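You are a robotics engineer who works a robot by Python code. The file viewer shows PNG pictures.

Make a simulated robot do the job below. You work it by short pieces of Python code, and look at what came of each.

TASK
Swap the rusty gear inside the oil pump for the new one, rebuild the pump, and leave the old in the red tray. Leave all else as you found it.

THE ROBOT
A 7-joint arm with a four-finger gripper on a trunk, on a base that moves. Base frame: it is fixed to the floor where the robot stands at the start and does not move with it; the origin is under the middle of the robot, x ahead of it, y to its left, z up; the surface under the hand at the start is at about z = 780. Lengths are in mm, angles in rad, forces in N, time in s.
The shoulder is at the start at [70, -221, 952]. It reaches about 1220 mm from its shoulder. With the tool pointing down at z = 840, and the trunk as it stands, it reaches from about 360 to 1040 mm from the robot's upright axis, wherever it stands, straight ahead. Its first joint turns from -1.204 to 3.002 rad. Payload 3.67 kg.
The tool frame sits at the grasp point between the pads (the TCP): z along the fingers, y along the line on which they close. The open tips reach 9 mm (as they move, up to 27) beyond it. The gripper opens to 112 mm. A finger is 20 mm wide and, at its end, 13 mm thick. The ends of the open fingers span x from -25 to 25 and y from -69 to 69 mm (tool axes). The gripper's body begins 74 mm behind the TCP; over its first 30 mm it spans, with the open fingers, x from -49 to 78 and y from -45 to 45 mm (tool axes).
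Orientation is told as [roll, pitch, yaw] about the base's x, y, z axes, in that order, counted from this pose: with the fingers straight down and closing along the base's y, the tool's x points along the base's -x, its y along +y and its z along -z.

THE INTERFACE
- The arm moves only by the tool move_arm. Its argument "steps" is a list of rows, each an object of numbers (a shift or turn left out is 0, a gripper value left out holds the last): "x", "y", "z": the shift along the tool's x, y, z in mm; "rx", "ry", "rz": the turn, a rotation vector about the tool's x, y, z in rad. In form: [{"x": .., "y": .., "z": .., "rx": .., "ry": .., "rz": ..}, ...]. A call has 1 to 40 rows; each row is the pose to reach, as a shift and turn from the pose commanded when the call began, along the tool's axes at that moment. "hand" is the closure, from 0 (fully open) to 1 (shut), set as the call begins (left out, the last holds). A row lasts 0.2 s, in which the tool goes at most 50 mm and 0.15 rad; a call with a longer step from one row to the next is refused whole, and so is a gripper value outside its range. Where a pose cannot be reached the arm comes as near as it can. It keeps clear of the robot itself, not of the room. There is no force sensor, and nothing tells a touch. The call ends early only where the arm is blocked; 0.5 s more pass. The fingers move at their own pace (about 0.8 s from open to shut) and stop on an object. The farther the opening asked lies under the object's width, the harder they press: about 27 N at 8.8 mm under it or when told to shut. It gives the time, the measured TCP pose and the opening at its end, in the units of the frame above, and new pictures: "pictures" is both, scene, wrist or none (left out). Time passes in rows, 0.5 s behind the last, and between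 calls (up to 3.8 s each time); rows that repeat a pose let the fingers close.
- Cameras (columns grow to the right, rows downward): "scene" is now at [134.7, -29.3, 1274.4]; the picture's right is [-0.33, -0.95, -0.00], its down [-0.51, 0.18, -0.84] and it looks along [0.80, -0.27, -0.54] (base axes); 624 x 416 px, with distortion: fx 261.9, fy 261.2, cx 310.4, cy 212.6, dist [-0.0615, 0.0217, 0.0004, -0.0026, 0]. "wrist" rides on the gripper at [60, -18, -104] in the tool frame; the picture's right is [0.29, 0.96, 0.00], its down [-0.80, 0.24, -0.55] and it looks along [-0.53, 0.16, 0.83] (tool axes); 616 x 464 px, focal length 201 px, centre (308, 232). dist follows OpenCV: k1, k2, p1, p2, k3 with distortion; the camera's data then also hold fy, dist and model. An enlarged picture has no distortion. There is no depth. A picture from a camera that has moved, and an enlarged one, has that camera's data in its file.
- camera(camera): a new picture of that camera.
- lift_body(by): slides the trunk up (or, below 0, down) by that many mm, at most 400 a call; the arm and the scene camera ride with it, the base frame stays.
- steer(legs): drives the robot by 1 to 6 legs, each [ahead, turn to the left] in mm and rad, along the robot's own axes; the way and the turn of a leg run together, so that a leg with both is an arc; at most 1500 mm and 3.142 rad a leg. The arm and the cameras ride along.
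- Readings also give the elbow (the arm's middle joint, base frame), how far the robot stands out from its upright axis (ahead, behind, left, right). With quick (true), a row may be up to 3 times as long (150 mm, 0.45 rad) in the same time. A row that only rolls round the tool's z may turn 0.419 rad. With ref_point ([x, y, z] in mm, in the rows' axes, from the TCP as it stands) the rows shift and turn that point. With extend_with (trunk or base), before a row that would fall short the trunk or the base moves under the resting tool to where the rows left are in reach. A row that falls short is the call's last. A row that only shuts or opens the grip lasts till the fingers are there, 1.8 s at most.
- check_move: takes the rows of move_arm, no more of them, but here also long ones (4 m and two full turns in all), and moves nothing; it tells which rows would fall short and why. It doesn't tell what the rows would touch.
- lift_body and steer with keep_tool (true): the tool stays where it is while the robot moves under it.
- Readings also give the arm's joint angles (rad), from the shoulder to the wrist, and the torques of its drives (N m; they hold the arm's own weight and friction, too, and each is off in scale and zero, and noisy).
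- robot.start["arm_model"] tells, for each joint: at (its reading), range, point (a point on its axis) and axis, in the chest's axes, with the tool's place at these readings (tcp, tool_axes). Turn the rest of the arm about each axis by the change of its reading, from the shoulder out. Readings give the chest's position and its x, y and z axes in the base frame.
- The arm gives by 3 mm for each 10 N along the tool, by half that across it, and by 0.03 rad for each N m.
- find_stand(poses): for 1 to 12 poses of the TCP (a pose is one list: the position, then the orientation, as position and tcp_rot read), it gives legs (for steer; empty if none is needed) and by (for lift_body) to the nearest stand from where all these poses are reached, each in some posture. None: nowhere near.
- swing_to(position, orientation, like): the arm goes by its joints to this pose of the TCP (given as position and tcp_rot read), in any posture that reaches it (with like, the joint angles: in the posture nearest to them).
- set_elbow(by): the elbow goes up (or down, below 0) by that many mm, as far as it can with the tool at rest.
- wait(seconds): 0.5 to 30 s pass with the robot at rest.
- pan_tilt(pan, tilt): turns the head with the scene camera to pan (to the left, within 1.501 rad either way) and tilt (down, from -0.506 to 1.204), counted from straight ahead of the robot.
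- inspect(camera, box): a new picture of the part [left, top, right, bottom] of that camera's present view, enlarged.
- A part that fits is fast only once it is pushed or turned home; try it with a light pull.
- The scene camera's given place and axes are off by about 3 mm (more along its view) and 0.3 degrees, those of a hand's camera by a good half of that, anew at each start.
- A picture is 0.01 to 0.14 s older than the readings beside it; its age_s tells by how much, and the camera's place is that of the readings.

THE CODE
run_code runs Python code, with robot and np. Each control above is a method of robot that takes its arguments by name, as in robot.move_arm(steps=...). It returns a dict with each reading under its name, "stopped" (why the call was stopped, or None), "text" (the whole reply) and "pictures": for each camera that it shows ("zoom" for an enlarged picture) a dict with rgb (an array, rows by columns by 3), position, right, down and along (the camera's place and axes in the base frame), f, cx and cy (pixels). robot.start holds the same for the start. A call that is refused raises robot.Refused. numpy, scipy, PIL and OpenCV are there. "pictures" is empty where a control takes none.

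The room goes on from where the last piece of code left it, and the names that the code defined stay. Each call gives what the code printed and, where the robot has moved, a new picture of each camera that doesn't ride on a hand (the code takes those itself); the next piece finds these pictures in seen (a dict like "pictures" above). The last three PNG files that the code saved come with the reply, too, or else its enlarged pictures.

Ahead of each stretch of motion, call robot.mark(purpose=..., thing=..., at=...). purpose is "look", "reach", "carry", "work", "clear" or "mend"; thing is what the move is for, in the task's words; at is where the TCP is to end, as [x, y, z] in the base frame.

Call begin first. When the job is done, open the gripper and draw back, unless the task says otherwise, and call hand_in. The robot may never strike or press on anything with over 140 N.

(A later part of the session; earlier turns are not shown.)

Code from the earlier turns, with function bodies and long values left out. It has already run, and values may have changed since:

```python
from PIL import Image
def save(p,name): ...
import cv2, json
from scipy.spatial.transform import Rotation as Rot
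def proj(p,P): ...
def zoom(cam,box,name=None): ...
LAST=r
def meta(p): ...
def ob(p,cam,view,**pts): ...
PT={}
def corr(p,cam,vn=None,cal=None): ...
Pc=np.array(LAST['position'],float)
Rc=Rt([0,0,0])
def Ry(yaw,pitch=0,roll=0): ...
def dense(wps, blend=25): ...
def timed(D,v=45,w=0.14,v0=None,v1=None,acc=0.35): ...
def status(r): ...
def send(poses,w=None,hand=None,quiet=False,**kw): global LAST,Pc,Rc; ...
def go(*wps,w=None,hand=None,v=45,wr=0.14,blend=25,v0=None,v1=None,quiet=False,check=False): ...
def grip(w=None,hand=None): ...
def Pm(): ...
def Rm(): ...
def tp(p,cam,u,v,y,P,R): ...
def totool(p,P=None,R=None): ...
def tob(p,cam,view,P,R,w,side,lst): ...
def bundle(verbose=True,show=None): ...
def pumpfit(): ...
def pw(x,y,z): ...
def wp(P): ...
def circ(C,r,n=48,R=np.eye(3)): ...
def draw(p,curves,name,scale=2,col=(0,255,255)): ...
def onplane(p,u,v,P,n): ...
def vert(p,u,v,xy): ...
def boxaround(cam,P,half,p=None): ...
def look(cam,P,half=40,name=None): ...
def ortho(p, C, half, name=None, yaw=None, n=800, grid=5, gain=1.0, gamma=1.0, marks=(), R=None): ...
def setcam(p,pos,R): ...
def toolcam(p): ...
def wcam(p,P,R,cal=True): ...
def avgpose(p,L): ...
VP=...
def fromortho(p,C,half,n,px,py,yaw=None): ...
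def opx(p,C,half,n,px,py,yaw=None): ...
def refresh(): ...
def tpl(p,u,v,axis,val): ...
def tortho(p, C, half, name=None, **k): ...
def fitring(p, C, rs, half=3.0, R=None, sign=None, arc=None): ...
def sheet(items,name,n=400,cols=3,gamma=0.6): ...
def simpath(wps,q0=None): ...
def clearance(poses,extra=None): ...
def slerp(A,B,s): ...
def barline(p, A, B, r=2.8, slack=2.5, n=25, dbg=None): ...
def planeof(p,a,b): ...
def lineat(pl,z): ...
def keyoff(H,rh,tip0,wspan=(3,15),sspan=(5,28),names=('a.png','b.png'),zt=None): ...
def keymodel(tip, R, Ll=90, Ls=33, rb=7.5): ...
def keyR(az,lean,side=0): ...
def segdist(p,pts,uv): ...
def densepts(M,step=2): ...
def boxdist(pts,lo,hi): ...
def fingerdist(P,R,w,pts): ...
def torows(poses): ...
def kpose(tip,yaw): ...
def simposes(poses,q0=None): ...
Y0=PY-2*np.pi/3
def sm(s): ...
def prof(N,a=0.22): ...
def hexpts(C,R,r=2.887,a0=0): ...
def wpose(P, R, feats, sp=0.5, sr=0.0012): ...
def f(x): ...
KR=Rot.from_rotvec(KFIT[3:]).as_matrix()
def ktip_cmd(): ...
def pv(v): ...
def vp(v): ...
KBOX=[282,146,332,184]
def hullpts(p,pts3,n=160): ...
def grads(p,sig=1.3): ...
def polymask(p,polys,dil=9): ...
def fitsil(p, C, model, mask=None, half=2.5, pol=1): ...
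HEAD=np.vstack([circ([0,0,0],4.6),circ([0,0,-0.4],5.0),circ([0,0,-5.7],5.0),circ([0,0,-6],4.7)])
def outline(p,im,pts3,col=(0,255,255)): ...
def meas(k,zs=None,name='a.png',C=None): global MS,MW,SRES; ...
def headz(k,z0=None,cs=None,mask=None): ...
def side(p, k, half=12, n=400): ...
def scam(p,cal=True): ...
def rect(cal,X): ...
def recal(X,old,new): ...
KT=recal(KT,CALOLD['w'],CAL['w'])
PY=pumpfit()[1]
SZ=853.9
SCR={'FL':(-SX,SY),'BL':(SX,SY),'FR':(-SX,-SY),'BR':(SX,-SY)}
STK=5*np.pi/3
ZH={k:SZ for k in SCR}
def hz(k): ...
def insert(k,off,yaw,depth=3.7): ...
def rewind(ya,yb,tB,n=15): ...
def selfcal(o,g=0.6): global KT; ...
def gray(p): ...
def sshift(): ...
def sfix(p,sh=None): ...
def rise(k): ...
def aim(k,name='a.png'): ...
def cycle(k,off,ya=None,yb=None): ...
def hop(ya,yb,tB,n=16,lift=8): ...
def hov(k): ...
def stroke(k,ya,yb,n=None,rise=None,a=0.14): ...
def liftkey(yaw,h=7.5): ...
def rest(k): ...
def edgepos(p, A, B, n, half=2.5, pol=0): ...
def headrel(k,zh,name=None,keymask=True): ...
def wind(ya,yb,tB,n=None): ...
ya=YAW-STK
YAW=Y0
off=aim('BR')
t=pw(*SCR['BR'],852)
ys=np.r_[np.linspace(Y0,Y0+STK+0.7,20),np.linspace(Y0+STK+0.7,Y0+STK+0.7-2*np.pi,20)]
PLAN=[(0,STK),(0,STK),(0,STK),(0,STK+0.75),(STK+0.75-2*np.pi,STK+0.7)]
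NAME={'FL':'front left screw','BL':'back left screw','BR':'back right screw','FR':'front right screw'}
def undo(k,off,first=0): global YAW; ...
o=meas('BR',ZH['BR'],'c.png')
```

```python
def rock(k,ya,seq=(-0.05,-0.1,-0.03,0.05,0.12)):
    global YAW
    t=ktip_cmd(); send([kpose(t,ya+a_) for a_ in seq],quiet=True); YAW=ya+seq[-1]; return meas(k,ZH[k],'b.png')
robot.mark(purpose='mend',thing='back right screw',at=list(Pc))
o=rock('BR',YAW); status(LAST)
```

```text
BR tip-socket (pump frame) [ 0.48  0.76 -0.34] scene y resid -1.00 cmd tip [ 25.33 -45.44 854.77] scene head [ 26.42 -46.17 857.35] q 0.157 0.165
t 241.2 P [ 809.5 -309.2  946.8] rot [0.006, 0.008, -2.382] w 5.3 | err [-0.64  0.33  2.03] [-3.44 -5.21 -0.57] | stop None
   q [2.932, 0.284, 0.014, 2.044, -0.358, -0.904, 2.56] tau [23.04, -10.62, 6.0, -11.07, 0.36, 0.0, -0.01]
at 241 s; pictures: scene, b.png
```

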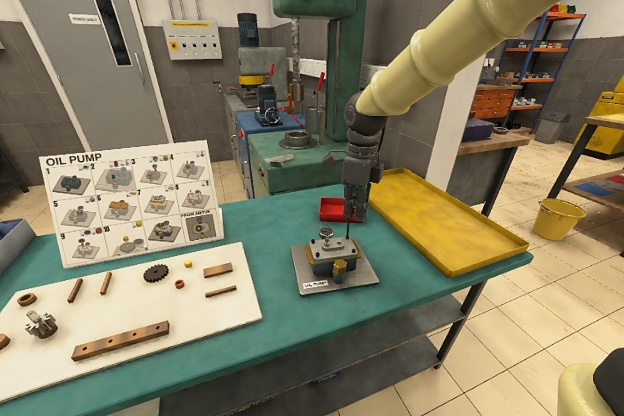

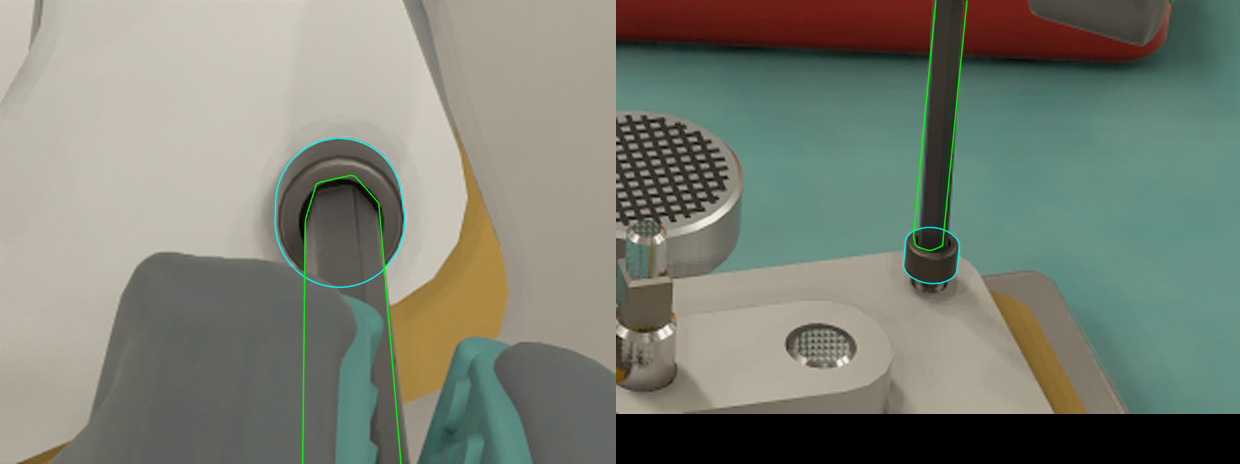

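```python
t=pw(25.5,-46.0,ZH['BR']+3.6); send([kpose(ktip_cmd()+[0,0,2.5],YAW),kpose(t,YAW)])
off=aim('BR'); print(vp(off))
def hexview(k,name='c.png'):
    z=zoom('wrist',[294,148,326,172]); P,R=avgpose(z,LAST); c=wcam(z,P,R); tip=P+R@KT; H=hexpts(tip,R@KR)
    X,q=fitsil(c,pw(*SCR[k],ZH[k]),HEAD,polymask(c,[np.vstack([H,H-R[:,2]*60])],9))
    ortho(c,X-[0,0,0.5],6,name,n=700,grid=1,gamma=0.55,gain=2.0,marks=[hexpts(X-[0,0,0.5],R@KR,r=4.0),hexpts(X-[0,0,0.5],R@KR,r=2.0)])
hexview('BR')
```

```text
t 241.8 P [ 811.4 -309.2  950.3] rot [0.0, 0.005, -2.381] w 5.3 | err [ 1.16  0.91 -0.66] [-1.15  1.1   0.48] | stop None
   q [2.936, 0.286, 0.014, 2.037, -0.354, -0.92, 2.553] tau [25.5, -10.62, 5.69, -13.79, -0.12, 0.26, 0.08]
BR tip-socket (pump frame) [0.25 0.63 3.75] scene y resid -1.17 cmd tip [ 25.5  -46.   860.95] scene head [ 26.4  -46.01 857.35] q 0.173 0.174
[-0.1  -0.36  3.75]
at 242 s; pictures: scene, a.png, c.png
```

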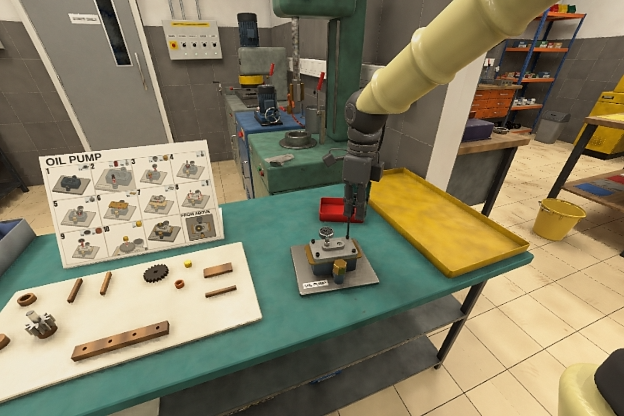

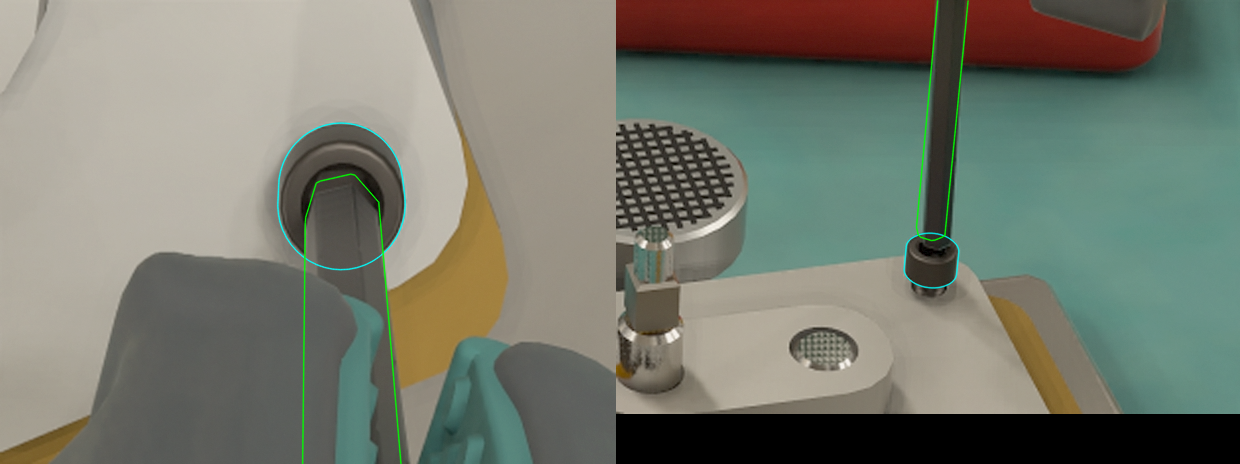

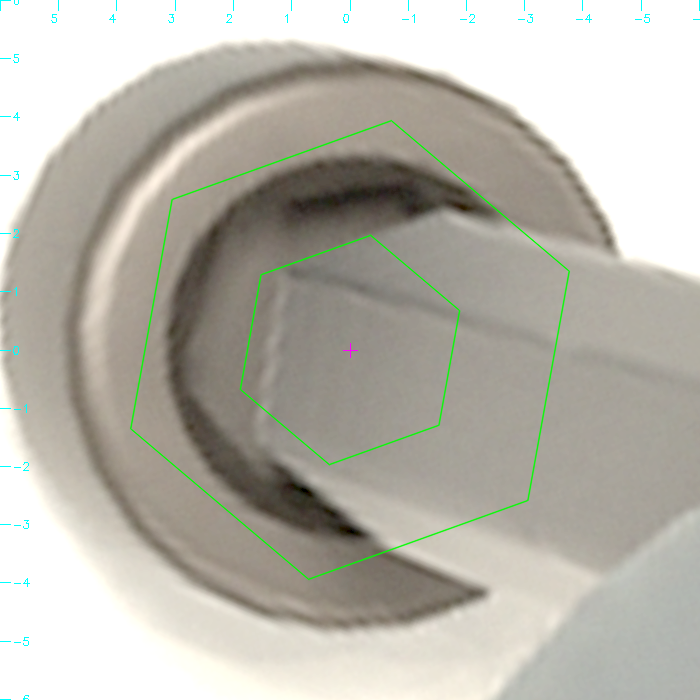

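```python
def keyfit(k,name='b.png',upd=True):
    global KT,KR
    zw=zoom('wrist',KBOX); P,R=avgpose(zw,LAST); cw=wcam(zw,P,R)
    g=cv2.GaussianBlur(np.log(zw['rgb'].astype(np.float32).mean(2)+20),(0,0),1.2); gx=cv2.Sobel(g,cv2.CV_32F,1,0)/8; gy=cv2.Sobel(g,cv2.CV_32F,0,1)/8
    tc=toolcam(zw); best=None
    for dx in np.arange(-2,2.01,0.05):
        for dy in np.arange(-0.6,0.61,0.05):
            t=KT+[dx,dy,0]; Hx=hexpts(t,KR); up=-KR[:,2]*80-np.array([dx,dy,0])
            segs=[(Hx[5],Hx[0],1.0),(Hx[0],Hx[1],1.0),(Hx[4],Hx[5],0.5),(Hx[1]+up*0.28,Hx[1]+up*0.42,0.7),(Hx[0],Hx[0]+up*0.2,0.4)]; s=0
            for A,B,wt in segs:
                U=proj(tc,[A,B]); d=U[1]-U[0]; n=np.array([d[1],-d[0]])/np.linalg.norm(d); Q=(U[0]+np.linspace(0.1,0.9,12)[:,None]*d).astype(np.float32)
                v=cv2.remap(gx,Q[None,:,0],Q[None,:,1],cv2.INTER_LINEAR)*n[0]+cv2.remap(gy,Q[None,:,0],Q[None,:,1],cv2.INTER_LINEAR)*n[1]; s+=wt*np.sqrt(np.abs(v)).mean()
            if best is None or s>best[0]: best=(s,dx,dy)
    t=KT+[best[1],best[2],0]; tip=P+R@t
    zs=look('scene',tip+[0,0,25],26); cs=scam(zs); ls=barline(cs,tip+[0,0,10],tip+[0,0,48]); n,d=planeof(cs,*ls[:2])
    nT=R.T@n; ax=KR[:,2]; ax2=ax.copy(); ax2[0]=-(nT[1]*ax[1]+nT[2]*ax[2])/nT[0]
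    print('tip',t,'shift',best[1:],'axis x: old %.4f, by pivot %.4f, by scene %.4f'%(ax[0],-0.0066+(t[0]-13.76)/85,ax2[0]))
    A=(255*(zw['rgb']/255.)**0.6).astype(np.uint8); Hx=hexpts(t,KR); outline(tc,A,np.vstack([Hx,Hx-KR[:,2]*60]),(0,255,0)); Image.fromarray(A).save(name)
    return t,ax2[0]
kt,axx=keyfit('BR')
```

```text
tip [13.9  -0.27 90.09] shift (np.float64(1.0000000000000027), np.float64(-0.09999999999999953)) axis x: old -0.0066, by pivot -0.0050, by scene -0.0357
at 242 s; pictures: b.png
```

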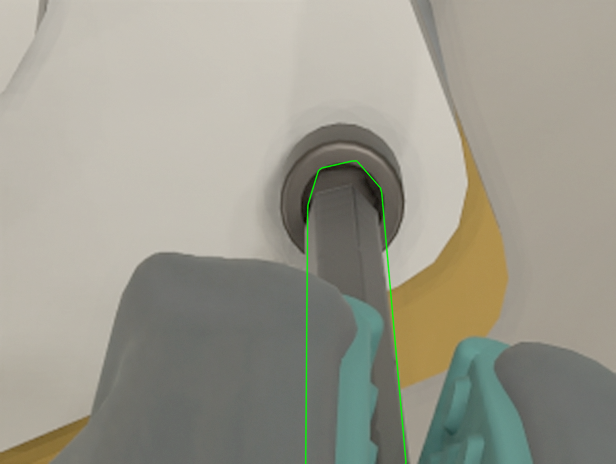

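```python
zw=zoom('wrist',KBOX)
def ktip_from(zw,v5,v0):
    A=tpl(zw,*v5,2,KT[2]); B=tpl(zw,*v0,2,KT[2]); H=hexpts([0,0,0],KR); return ((A-H[5])+(B-H[0]))/2
t=ktip_from(zw,(316,192),(353,184)); print(t,KT)
def setkey(t,axx):
    global KT,KR
    KT=np.array([t[0],t[1],KT[2]]); KR=Rot.from_rotvec([0,axx,0.0186]).as_matrix()
setkey(t,-0.031)
off=aim('BR'); print(vp(off),wp(ktip_cmd()))
```

```text
[12.13  0.05 90.08] [12.9  -0.17 90.09]
BR tip-socket (pump frame) [-0.08 -0.09  3.75] scene y resid -0.41 cmd tip [ 25.19 -46.73 860.95] scene head [ 26.42 -46.01 857.35] q 0.172 0.171
[-0.2  -0.43  3.75] [ 25.19 -46.73 860.95]
at 242 s; pictures: a.png
```

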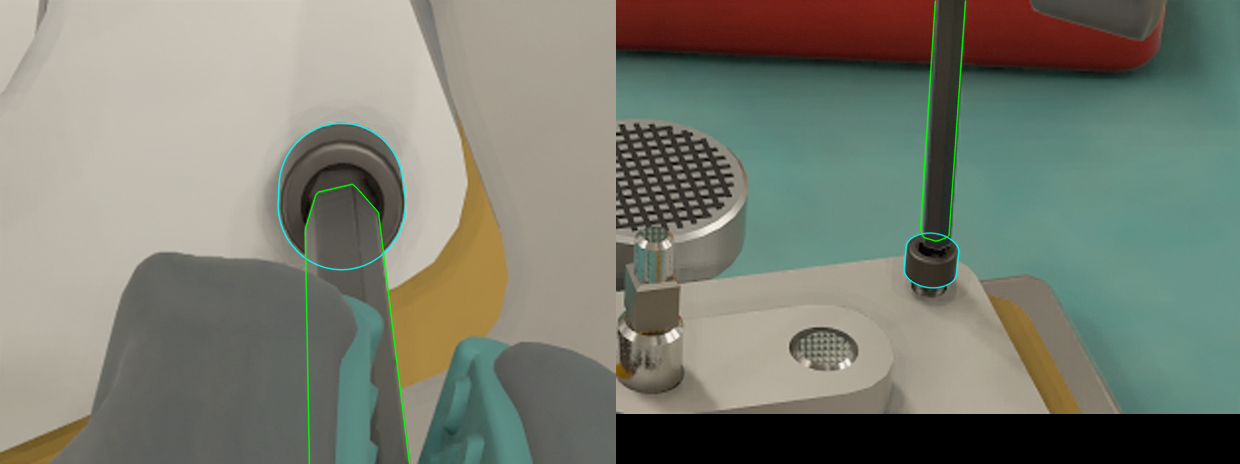

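```python
YAW-=0.17; go(kpose(ktip_cmd()-np.r_[off[:2]*0.7,1.0],YAW),wr=0.08)
off=aim('BR'); print(vp(off)); hexview('BR')
```

```text
t 243.3 P [ 807.2 -309.3  948.9] rot [0.002, 0.032, -2.547] w 5.3 | err [-0.04  0.03 -0.72] [-0.86 -1.79  4.43] | stop None
   q [2.946, 0.215, -0.045, 2.056, -0.241, -0.866, 2.615] tau [26.23, -9.85, 4.01, -13.74, -0.05, 0.32, -0.04]
BR tip-socket (pump frame) [ 0.1  -0.03  2.15] scene y resid -0.11 cmd tip [ 25.33 -46.43 859.95] scene head [ 26.2  -46.6  857.35] q 0.168 0.169
[ 0.06 -0.12  2.15]
at 243 s; pictures: scene, a.png, c.png
```

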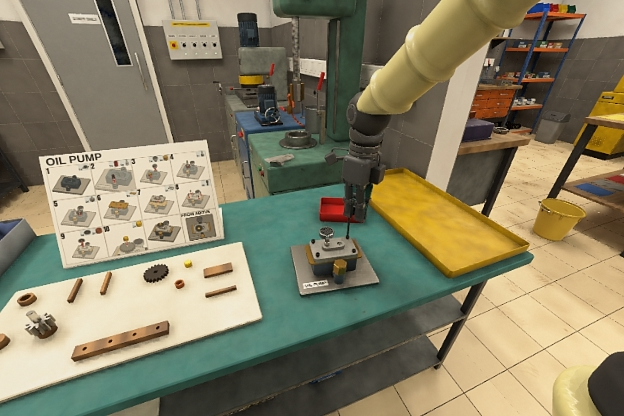

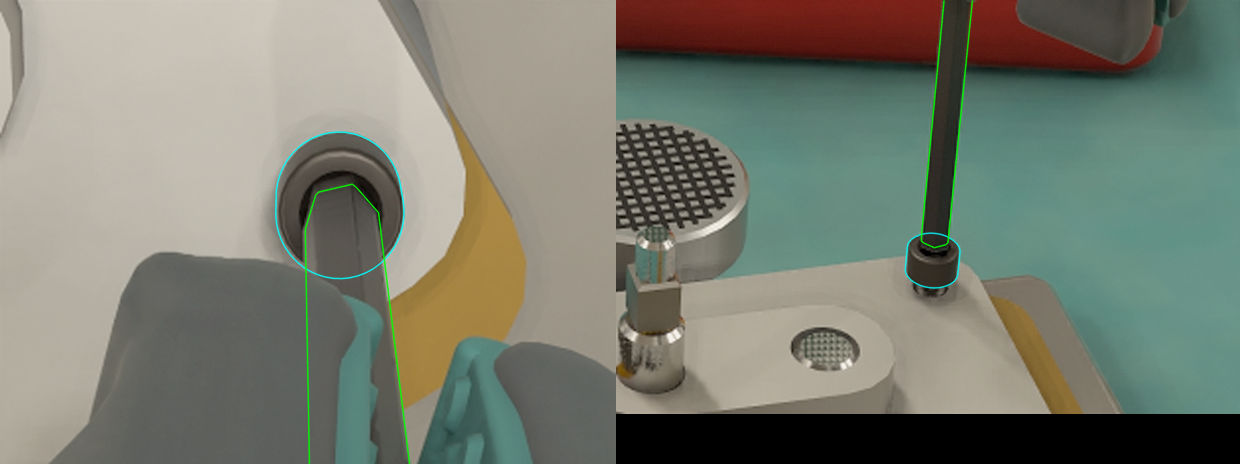

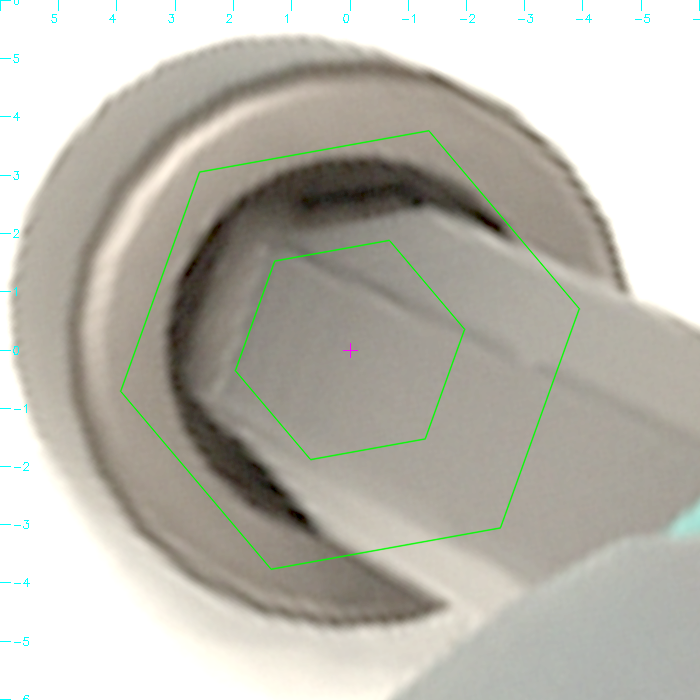

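```python
YAW-=0.025; o=insert('BR',off,YAW)
if o[2]<-2.2:
    robot.mark(purpose='work',thing='back right screw',at=list(kpose(pw(*SCR['BR'],SZ),Y0+STK)[0]))
    yb=Y0+STK+0.55; stroke('BR',YAW,yb,rise=0.7); YAW=yb; ZH['BR']=SZ+4.15; print('rise',rise('BR')); o=meas('BR',ZH['BR'],'c.png')
```

```text
BR tip-socket (pump frame) [ 0.56  0.03 -2.86] scene y resid -0.18 cmd tip [ 25.27 -46.31 854.1 ] scene head [ 26.49 -45.9  857.35] q 0.155 0.168
t 251.0 P [ 806.7 -307.5  944. ] rot [0.004, 0.035, -2.699] w 5.3 | err [ 0.15 -0.41 -0.47] [-1.64 -5.2   2.36] | stop None
   q [2.442, 1.054, 0.974, 2.065, -1.152, -1.529, -2.7] tau [28.84, -19.36, 16.66, -7.62, -0.2, 0.05, 0.05]
rise 4.462559138026336
BR tip-socket (pump frame) [ 0.61  0.24 -2.77] scene y resid -0.25 cmd tip [ 25.7 -46.1 854.8] scene head [ 26.75 -46.23 858.05] q 0.153 0.178
at 251 s; pictures: scene, b.png, c.png
```

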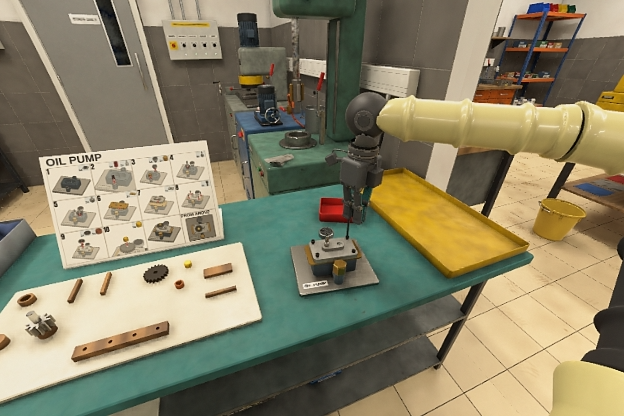

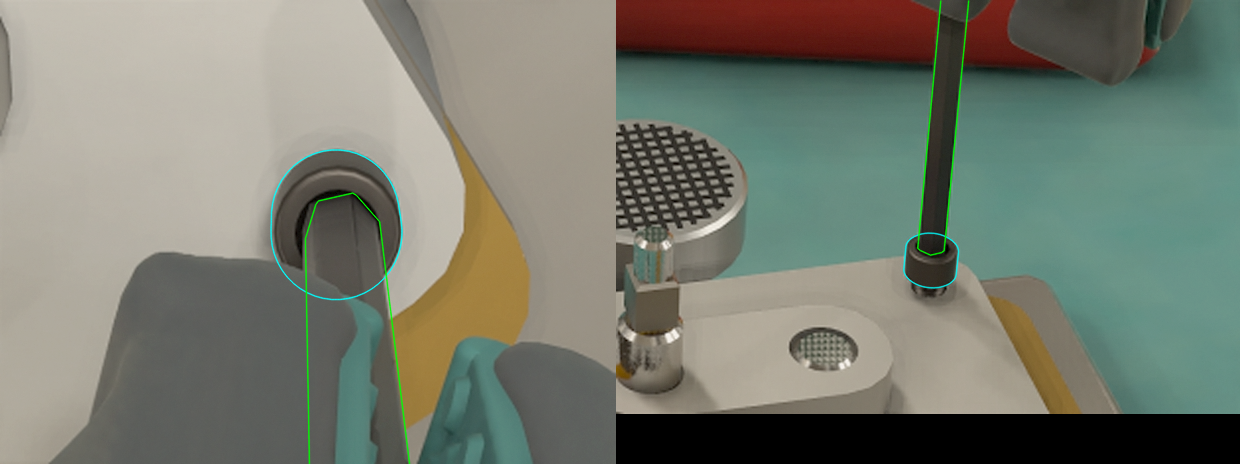

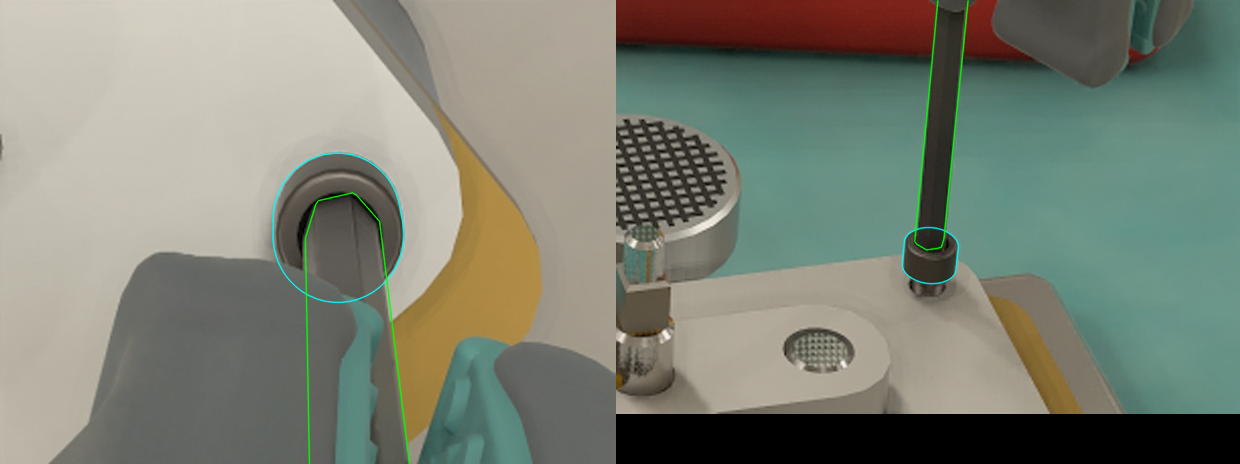

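```python
selfcal(o,0.5)
a_=rest('BR'); liftkey(YAW); b_=rest('BR'); print(a_,b_); print({k:rest(k) for k in ('FL','BL','FR')})
sheet([headrel('BR',SZ+4.2)],'c.png',cols=1)
```

```text
[ 25.82 -46.44   4.46] [ 25.86 -46.36   4.34]
{'FL': array([-26.08,  45.69,   3.73]), 'BL': array([25.94, 45.71,  4.36]), 'FR': array([-26.09, -46.21,   0.01])}
BR head [ 26.46 -46.43 858.1 ] edges 36.22 -56.34 edge distances 9.762547591219544 9.914397728270842
at 252 s; pictures: scene, c.png
```

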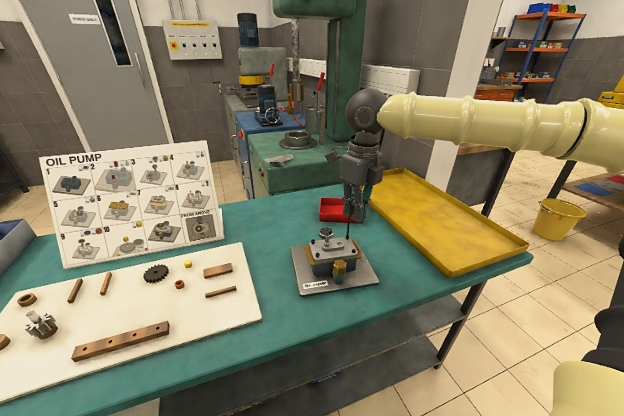

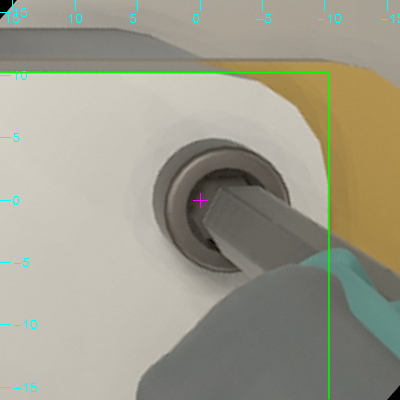

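```python
robot.mark(purpose='reach',thing='front right screw',at=list(kpose(hov('FR'),Y0)[0]))
wind(YAW,Y0,hov('FR'),n=18); YAW=Y0
off=aim('FR'); print(vp(off)); hexview('FR')
```

```text
t 256.1 P [ 759.8 -305.8  946.9] rot [-0.001, 0.032, -2.201] w 5.3 | err [0.26 0.25 0.53] [1.57 0.45 3.33] | stop None
   q [2.962, 0.71, 0.281, 2.157, -0.805, -1.122, 2.824] tau [22.43, -19.98, 12.65, -11.55, -0.03, 0.07, 0.0]
FR tip-socket (pump frame) [-0.13  0.63  2.9 ] scene y resid -0.23 cmd tip [-26.6 -46.2 856.7] scene head [-25.7  -45.82 853.9 ] q 0.180 0.253
[-0.16  0.42  2.9 ]
at 256 s; pictures: scene, a.png, c.png
```

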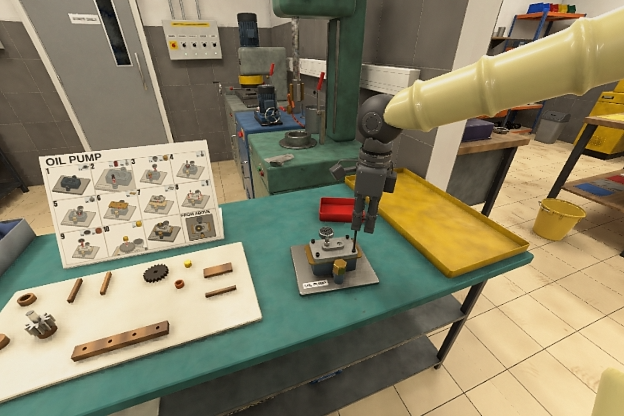

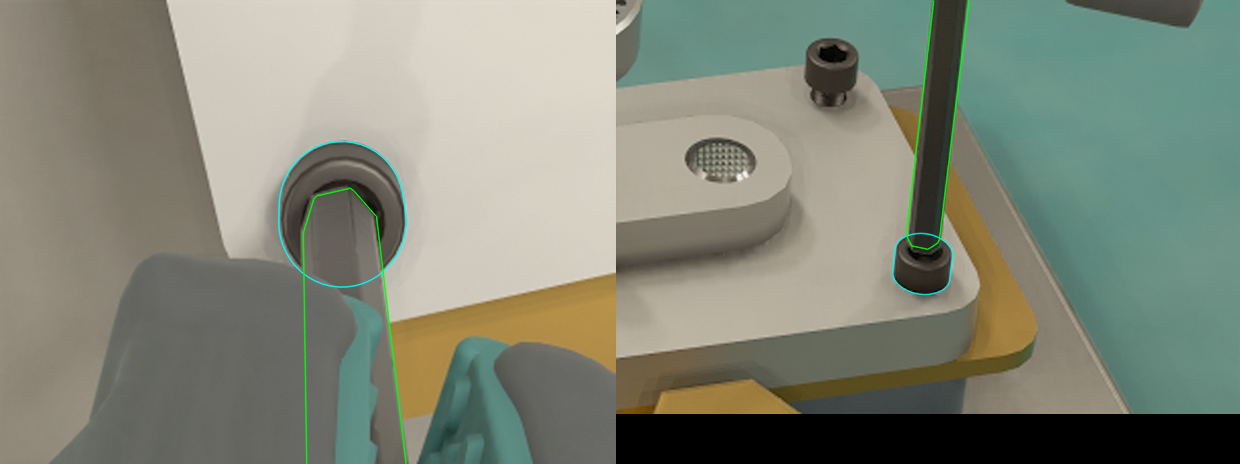

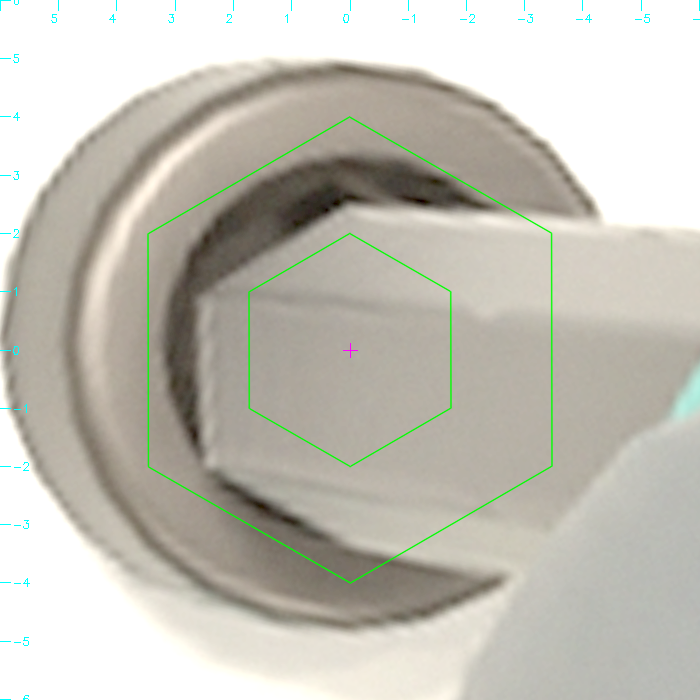

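```python
def undo(k,off,plan,first=0,last=None):
    global YAW
    robot.mark(purpose='work',thing=NAME[k],at=list(kpose(pw(*SCR[k],SZ),Y0+STK)[0]))
    for i in range(first,last or len(plan)):
        ya,yb=Y0+np.array(plan[i]); o=insert(k,off,ya); YAW=ya
        if o[2]>-2.0: print('NOT IN, stroke',i); return False
        selfcal(o,0.25); zn=min(ZH[k]+(yb-ya)/2/np.pi,SZ+4.15)
        stroke(k,ya,yb,a=0.25 if i==0 else 0.14,n=29 if i==0 else None,rise=zn-ZH[k]); YAW=yb
        ZH[k]=zn; r=rise(k); print('>>>',k,i,'rise %.2f expected %.2f'%(r,ZH[k]-SZ))
        if LAST['stopped'] or abs(r-(ZH[k]-SZ))>0.55: return False
        if i<len(plan)-1: y2=Y0+plan[i+1][0]; rewind(yb,y2,hov(k),n=15 if yb-y2<5.5 else 18); YAW=y2; off=aim(k)
    return off
PLAN=[(0,STK),(-0.03,STK),(-0.03,STK),(-0.03,STK+0.85),(STK+0.85-2*np.pi-0.03,STK+0.75)]
off=undo('FR',off,PLAN,last=3)
```

```text
FR tip-socket (pump frame) [ 0.23 -0.12 -3.39] scene y resid -0.01 cmd tip [-26.44 -46.62 850.1 ] scene head [-25.72 -46.27 853.9 ] q 0.166 0.254
t 263.7 P [ 755.1 -292.3  940.9] rot [0.0, 0.034, 3.038] w 5.3 | err [1.11 0.39 0.29] [-0.03 -3.02  6.31] | stop None
   q [2.398, 1.117, 1.094, 2.187, -1.164, -1.595, -2.044] tau [25.23, -19.27, 15.22, -7.01, -0.22, 0.2, -0.04]
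>>> FR 0 rise 0.94 expected 0.83
t 267.6 P [ 759.8 -306.3  945.6] rot [-0.002, 0.033, -2.236] w 5.3 | err [ 0.56 -0.47 -1.61] [ 2.99  0.57 -1.64] | stop None
   q [2.939, 0.771, 0.337, 2.161, -0.86, -1.171, 2.909] tau [23.53, -20.98, 13.46, -11.51, -0.04, 0.25, -0.01]
FR tip-socket (pump frame) [ 0.27 -0.33  1.79] scene y resid -0.34 cmd tip [-26.6  -46.2  857.53] scene head [-25.9  -46.15 854.73] q 0.164 0.222
FR tip-socket (pump frame) [ 0.29  0.08 -3.19] scene y resid -0.22 cmd tip [-26.82 -45.56 852.04] scene head [-25.99 -46.04 854.73] q 0.153 0.220
t 274.4 P [ 753.3 -293.7  942.8] rot [-0.003, 0.034, 3.032] w 5.3 | err [-0.74 -0.96  0.24] [ 2.94 -3.34  0.41] | stop None
   q [2.395, 1.119, 1.101, 2.187, -1.162, -1.599, -2.039] tau [25.83, -19.07, 15.38, -7.44, -0.22, -0.06, 0.06]
>>> FR 1 rise 1.74 expected 1.67
t 278.2 P [ 759.2 -305.   946.5] rot [0.0, 0.032, -2.229] w 5.3 | err [-0.12  0.82 -1.55] [ 0.97 -0.39  5.3 ] | stop None
   q [2.936, 0.775, 0.344, 2.159, -0.86, -1.176, 2.906] tau [23.55, -20.43, 13.34, -11.72, -0.21, 0.09, -0.09]
FR tip-socket (pump frame) [-0.4   0.12  1.82] scene y resid -0.03 cmd tip [-26.6  -46.2  858.37] scene head [-25.95 -45.91 855.57] q 0.163 0.208
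FR tip-socket (pump frame) [ 0.27 -0.13 -2.8 ] scene y resid -0.16 cmd tip [-26.19 -46.3  852.85] scene head [-25.92 -46.01 855.57] q 0.146 0.202
t 285.2 P [ 754.2 -292.8  942.6] rot [-0.007, 0.03, 3.03] w 5.3 | err [ 0.16  0.02 -0.77] [ 7.35  0.19 -1.48] | stop None
   q [2.344, 1.129, 1.157, 2.185, -1.173, -1.618, -2.03] tau [27.06, -18.0, 15.77, -6.88, -0.21, -0.11, 0.0]
>>> FR 2 rise 2.44 expected 2.51
t 289.0 P [ 760.1 -306.2  946.6] rot [0.001, 0.029, -2.233] w 5.3 | err [ 0.72 -0.34 -2.28] [-2.01  0.67  1.27] | stop None
   q [2.894, 0.845, 0.424, 2.157, -0.916, -1.243, 2.965] tau [23.67, -21.63, 14.71, -10.73, 0.08, 0.15, 0.02]
FR tip-socket (pump frame) [-0.29  0.55  1.22] scene y resid -0.66 cmd tip [-26.6  -46.2  859.21] scene head [-25.86 -46.32 856.41] q 0.154 0.195
at 289 s; pictures: scene, b.png, a.png
```

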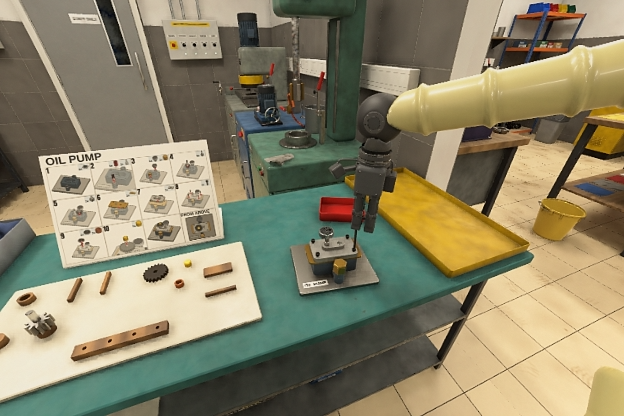

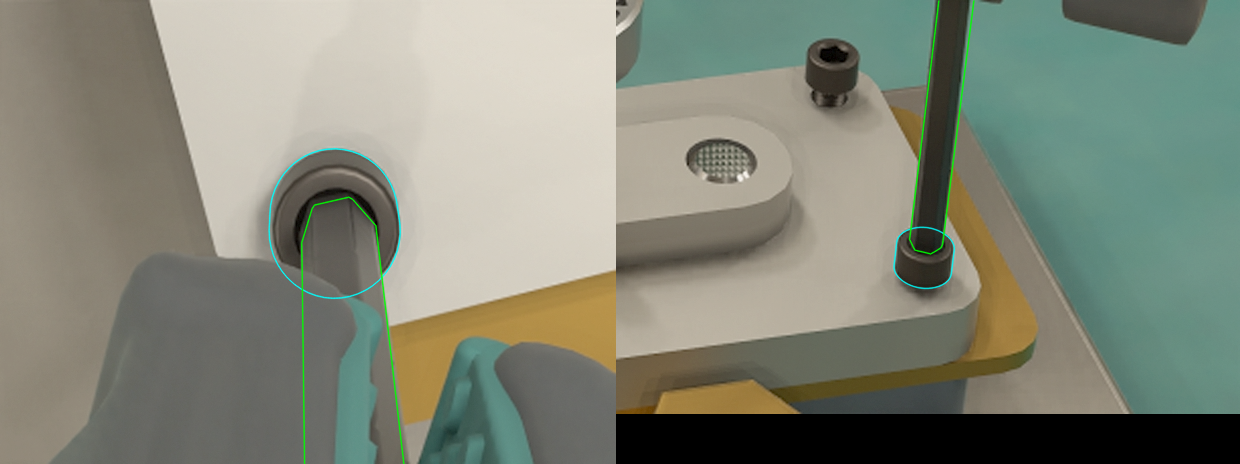

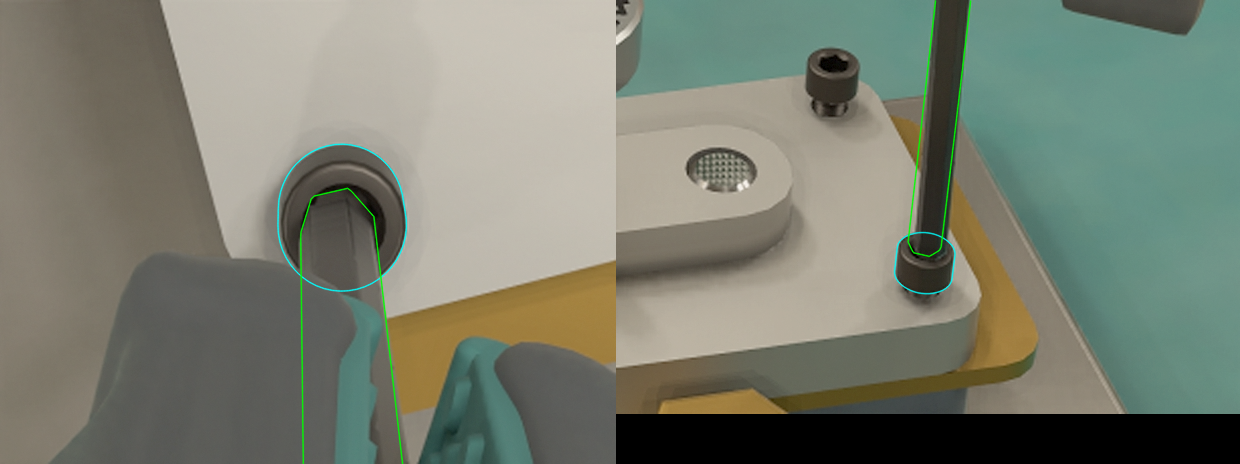

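```python
t=ktip_from(zoom('wrist',KBOX),(313,203),(350,195)); print(t,KT); setkey(t,-0.031+(t[0]-12.13)/85)
off=aim('FR'); print(vp(off))
PLAN=[None,None,None,(-0.03,STK+0.85),(0.82,STK+0.85)]
off=undo('FR',off,PLAN,first=3)
if off is not False:
    a_=rest('FR'); liftkey(YAW); b_=rest('FR'); print(a_,b_); sheet([headrel('FR',SZ+4.2)],'c.png',cols=1)
```

```text
[11.28  0.07 90.01] [11.75 -0.2  90.08]
FR tip-socket (pump frame) [-0.29  0.04  1.21] scene y resid -0.22 cmd tip [-26.6  -46.73 859.2 ] scene head [-25.88 -46.33 856.41] q 0.154 0.197
[-0.33 -0.16  1.21]
FR tip-socket (pump frame) [ 0.51  0.15 -2.96] scene y resid -0.34 cmd tip [-26.28 -46.57 854.29] scene head [-26.   -46.32 856.41] q 0.140 0.195
t 296.8 P [ 757.7 -304.2  943.8] rot [-0.004, 0.045, -2.402] w 5.3 | err [ 0.18  0.05 -1.01] [ 5.97 -0.05 -0.33] | stop None
   q [2.302, 1.166, 1.208, 2.171, -1.175, -1.634, -2.908] tau [26.42, -18.79, 16.11, -6.94, -0.12, -0.13, 0.03]
>>> FR 3 rise 3.50 expected 3.48
t 300.7 P [ 769.9 -310.2  948.9] rot [-0.001, 0.046, -1.381] w 5.3 | err [-1.04 -1.29 -0.83] [4.71 2.3  3.34] | stop None
   q [2.749, 0.97, 0.614, 2.115, -0.988, -1.382, 2.173] tau [26.75, -22.27, 15.66, -9.82, -0.03, 0.19, -0.01]
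FR tip-socket (pump frame) [ 0.2  -0.94  1.96] scene y resid -0.62 cmd tip [-26.6  -46.2  860.18] scene head [-25.9  -45.87 857.38] q 0.153 0.199
FR tip-socket (pump frame) [ 0.11  0.7  -3.5 ] scene y resid -0.89 cmd tip [-26.8  -45.26 854.52] scene head [-25.84 -45.84 857.38] q 0.126 0.196
t 307.7 P [ 758.5 -305.3  944. ] rot [-0.008, 0.044, -2.401] w 5.3 | err [ 0.81 -1.09 -0.74] [8.24 3.39 0.84] | stop None
   q [2.276, 1.168, 1.239, 2.166, -1.175, -1.648, -2.908] tau [26.44, -17.58, 17.1, -7.3, -0.28, 0.24, 0.14]
>>> FR 4 rise 4.39 expected 4.15
[-26.07 -46.15   4.43] [-25.99 -45.98   4.27]
FR head [-25.44 -44.84 858.1 ] edges -35.58 -55.300000000000004 edge distances 10.137904432466062 10.459802847140331
at 309 s; pictures: scene, a.png, b.png, c.png
```

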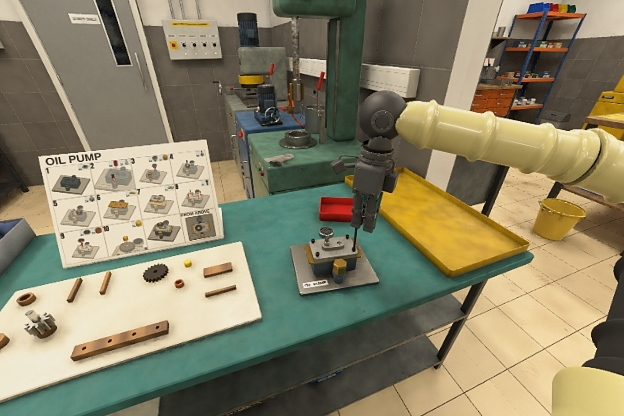

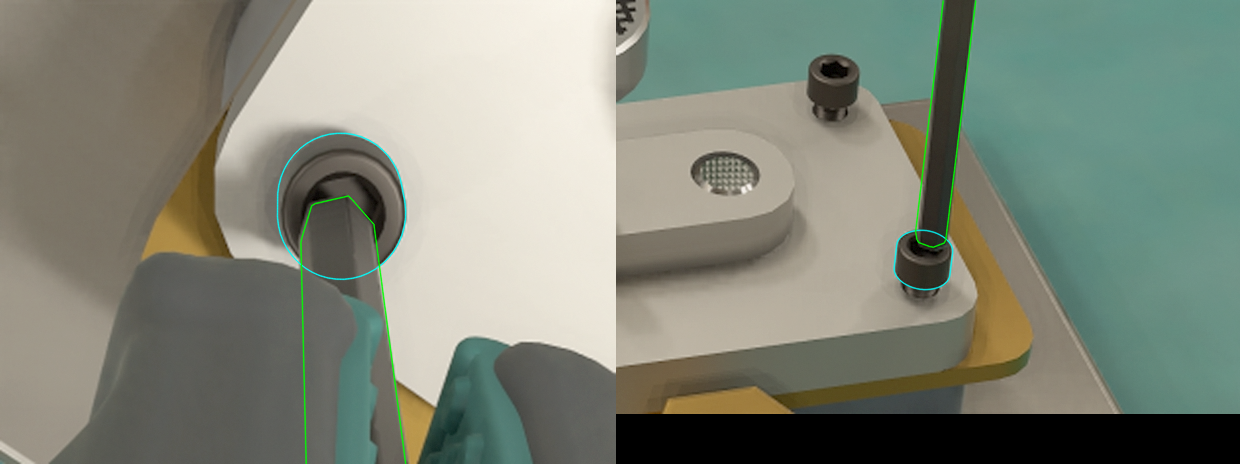

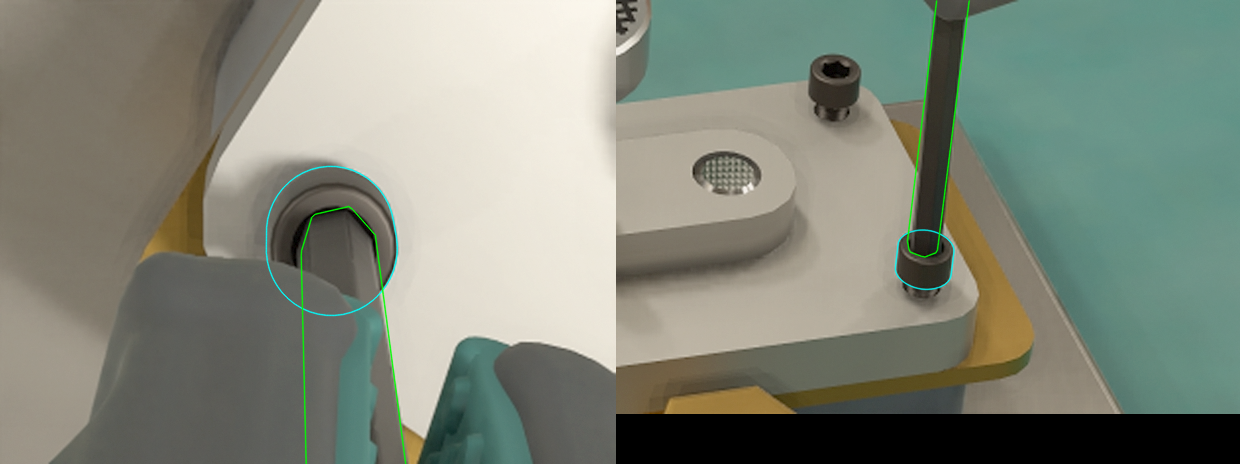

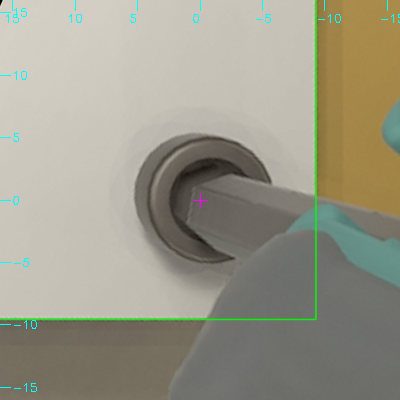

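```python
ZH['FR']=SZ+4.1; H1=PT['h1'].copy(); MZ=789.5
t=ktip_from(zoom('wrist',KBOX,'b.png'),(313,203),(350,195)); KT=np.array([t[0],t[1],KT[2]])
YR=3.72; tA=ktip_cmd()
robot.mark(purpose='carry',thing='hex key',at=list(kpose(H1+[0,0,-10],YR)[0]))
go(kpose(tA+[0,0,22],YAW),kpose(pw(-40,100,884),YAW),kpose(H1+[0,0,45],YR),kpose(H1+[-0.4,0,5],YR),blend=[10,40,22],v1=4); YAW=YR
def holeoff(H,name='a.png'):
    zw=zoom('wrist',KBOX); P,R=avgpose(zw,LAST); cw=wcam(zw,P,R); tip=P+R@KT; Rk=R@KR; Hx=hexpts(tip,Rk); kp=np.vstack([Hx,Hx-Rk[:,2]*60]); M=circ([0,0,0],3.6)
    X,q=fitsil(cw,H,M,polymask(cw,[kp],9)); off=tip-X
    zs=look('scene',H+[0,0,10],24); cs=scam(zs); Xs,q2=fitsil(cs,H,M,polymask(cs,[kp-tip+H+off],9),half=1.5); t2=Xs+off
    ls=barline(cs,t2+[0,0,8],t2+[0,0,28]); n,d=planeof(cs,*ls[:2]); print('off',off,'scene resid',(d-n@t2)*np.sign(n[1]),'n',n)
    A=(255*(zw['rgb']/255.)**0.7).astype(np.uint8); B=(255*(zs['rgb']/255.)**0.7).astype(np.uint8)
    outline(cw,A,X+M); outline(cw,A,kp,(0,255,0)); outline(cs,B,Xs+M); outline(cs,B,kp-tip+t2,(0,255,0))
    h=max(A.shape[0],B.shape[0]); Image.fromarray(np.hstack([np.pad(A,((0,h-A.shape[0]),(0,0),(0,0))),np.pad(B,((0,h-B.shape[0]),(0,0),(0,0)))])).save(name); return off
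off=holeoff(H1)
zoom('scene',[295,218,370,268],'c.png');
```

```text
t 312.1 P [712.4 149.4 896.6] rot [0.001, 0.044, -2.538] w 5.3 | err [-1.42  0.58 -1.4 ] [ 1.22 -2.87  6.55] | stop None
   q [2.201, 0.258, 1.318, 2.03, -1.075, -1.241, -2.126] tau [38.07, 4.25, 15.82, -9.85, 0.08, -0.01, 0.0]
off [-0.59  0.83  3.5 ] scene resid 0.7048209996489732 n [ 0.39 -0.92 -0.05]
at 312 s; pictures: scene, b.png, a.png, c.png
```

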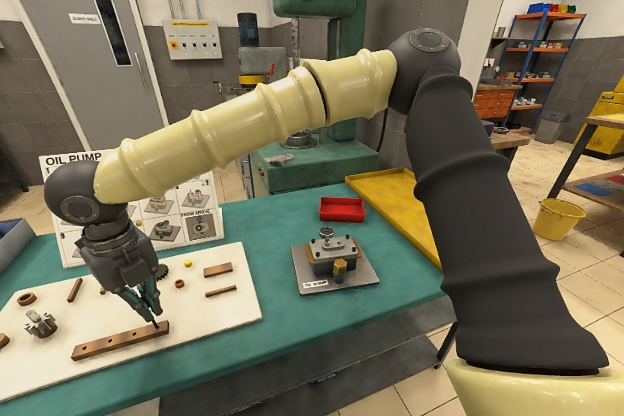

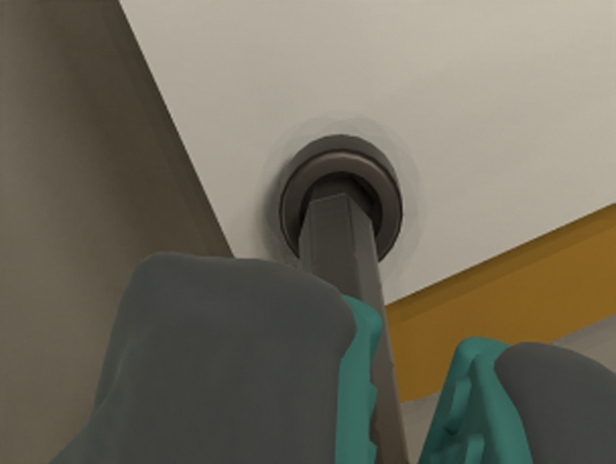

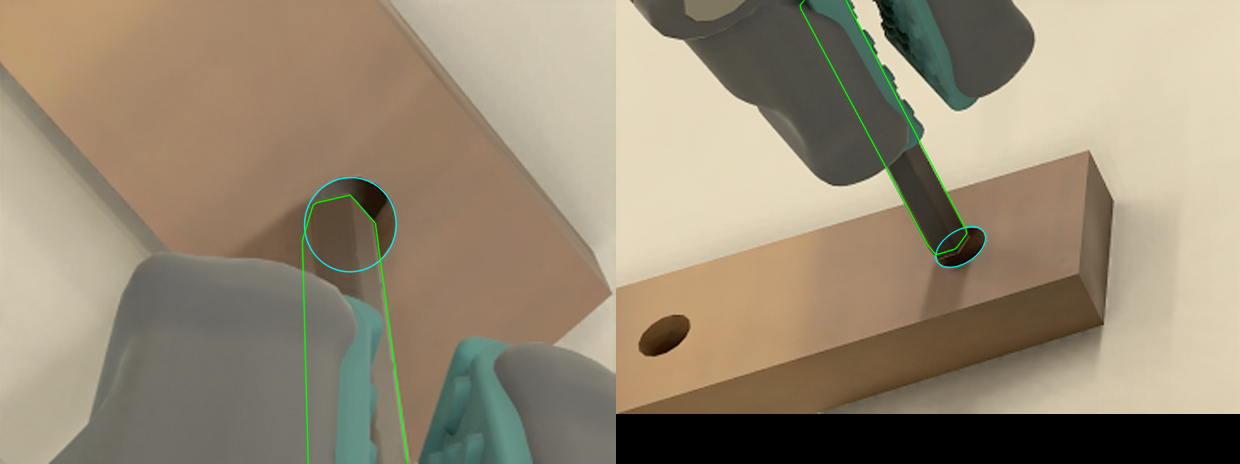

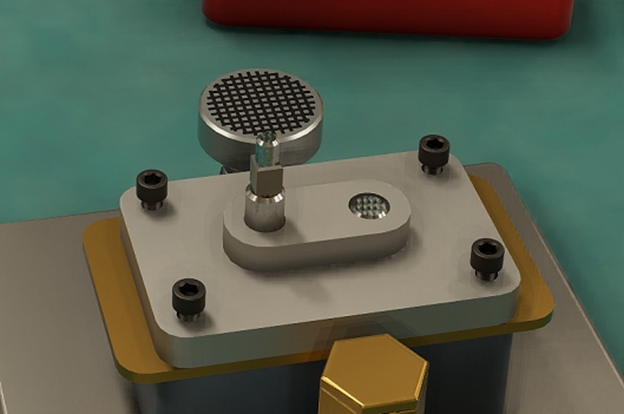

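```python
t0=ktip_cmd()-np.r_[off[:2],0]
send([kpose(t0+[0,0,dz],YAW) for dz in (-0.8,-2,-3.2,-4.6,-7,-10,-12.5,-14.3)])
print(Pm()+Rm()@KT); look('scene',H1+[0,0,20],35,'a.png'); zoom('wrist',KBOX,'b.png');
```

```text
t 314.0 P [714.9 147.6 882.7] rot [-0.001, 0.043, -2.538] w 5.3 | err [ 0.49 -0.38 -1.  ] [ 2.3  -0.92  6.63] | stop None
   q [2.19, 0.255, 1.3, 2.035, -1.093, -1.222, -2.122] tau [37.8, 4.76, 16.61, -9.37, -0.21, 0.06, 0.05]
[727.36 156.22 793.2 ]
at 314 s; pictures: scene, a.png, b.png
```

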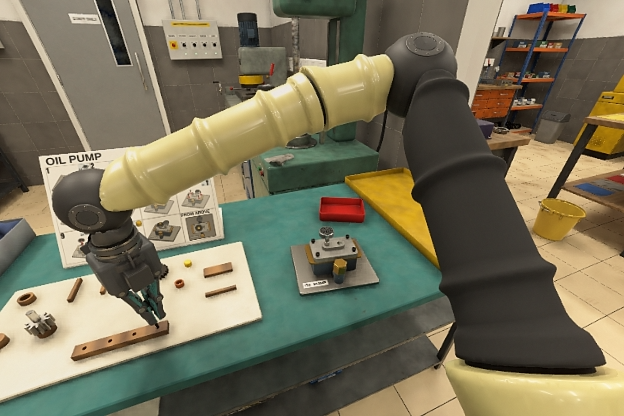

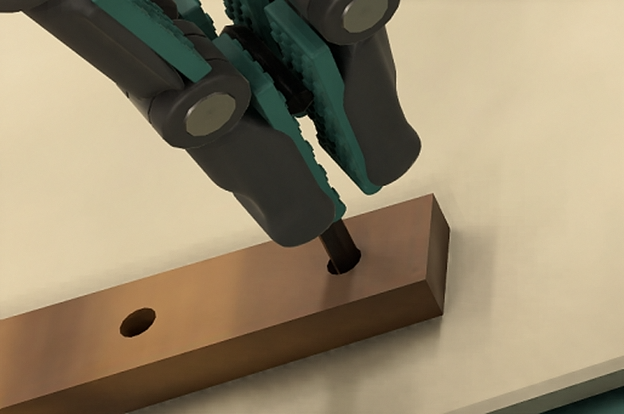

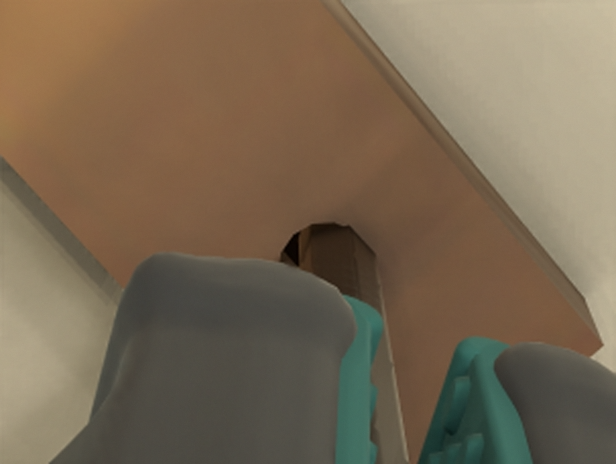

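```python
robot.mark(purpose='clear',thing='hex key',at=list(Pc+[0,0,60]))
go(Pc+[0,0,-1],w=38,v=2,quiet=True); send([(Pc,Rc)],quiet=True) if LAST['gripper_width']<25 else None
RCV=Ry(PY+np.pi/2); PCV=pw(-0.3,0,925)
robot.mark(purpose='reach',thing='pump cover',at=list(PCV))
go(Pc+[0,0,62],(np.array([770,-60,955.]),Ry(2.5)),(PCV+[0,0,14],RCV),PCV,blend=[18,40,8])
WM=robot.camera(camera='wrist')['pictures']['wrist']; WM1=zoom('wrist',[220,90,400,260],'a.png'); VP['w16']=avgpose(WM1,LAST); TM=look('scene',H1+[0,0,45],55,'b.png'); save(WM,'c.png')
```

```text
t 319.7 P [ 801.1 -251.2  924.4] rot [-0.002, -0.004, 1.447] w 37.9 | err [ 0.98  0.59 -0.6 ] [ 3.72 -2.48  2.91] | stop None
   q [2.635, 0.824, 0.67, 2.096, -0.995, -1.283, -0.578] tau [29.96, -17.98, 15.02, -9.94, -0.01, 0.08, -0.04]
at 320 s; pictures: scene, a.png, b.png, c.png
```

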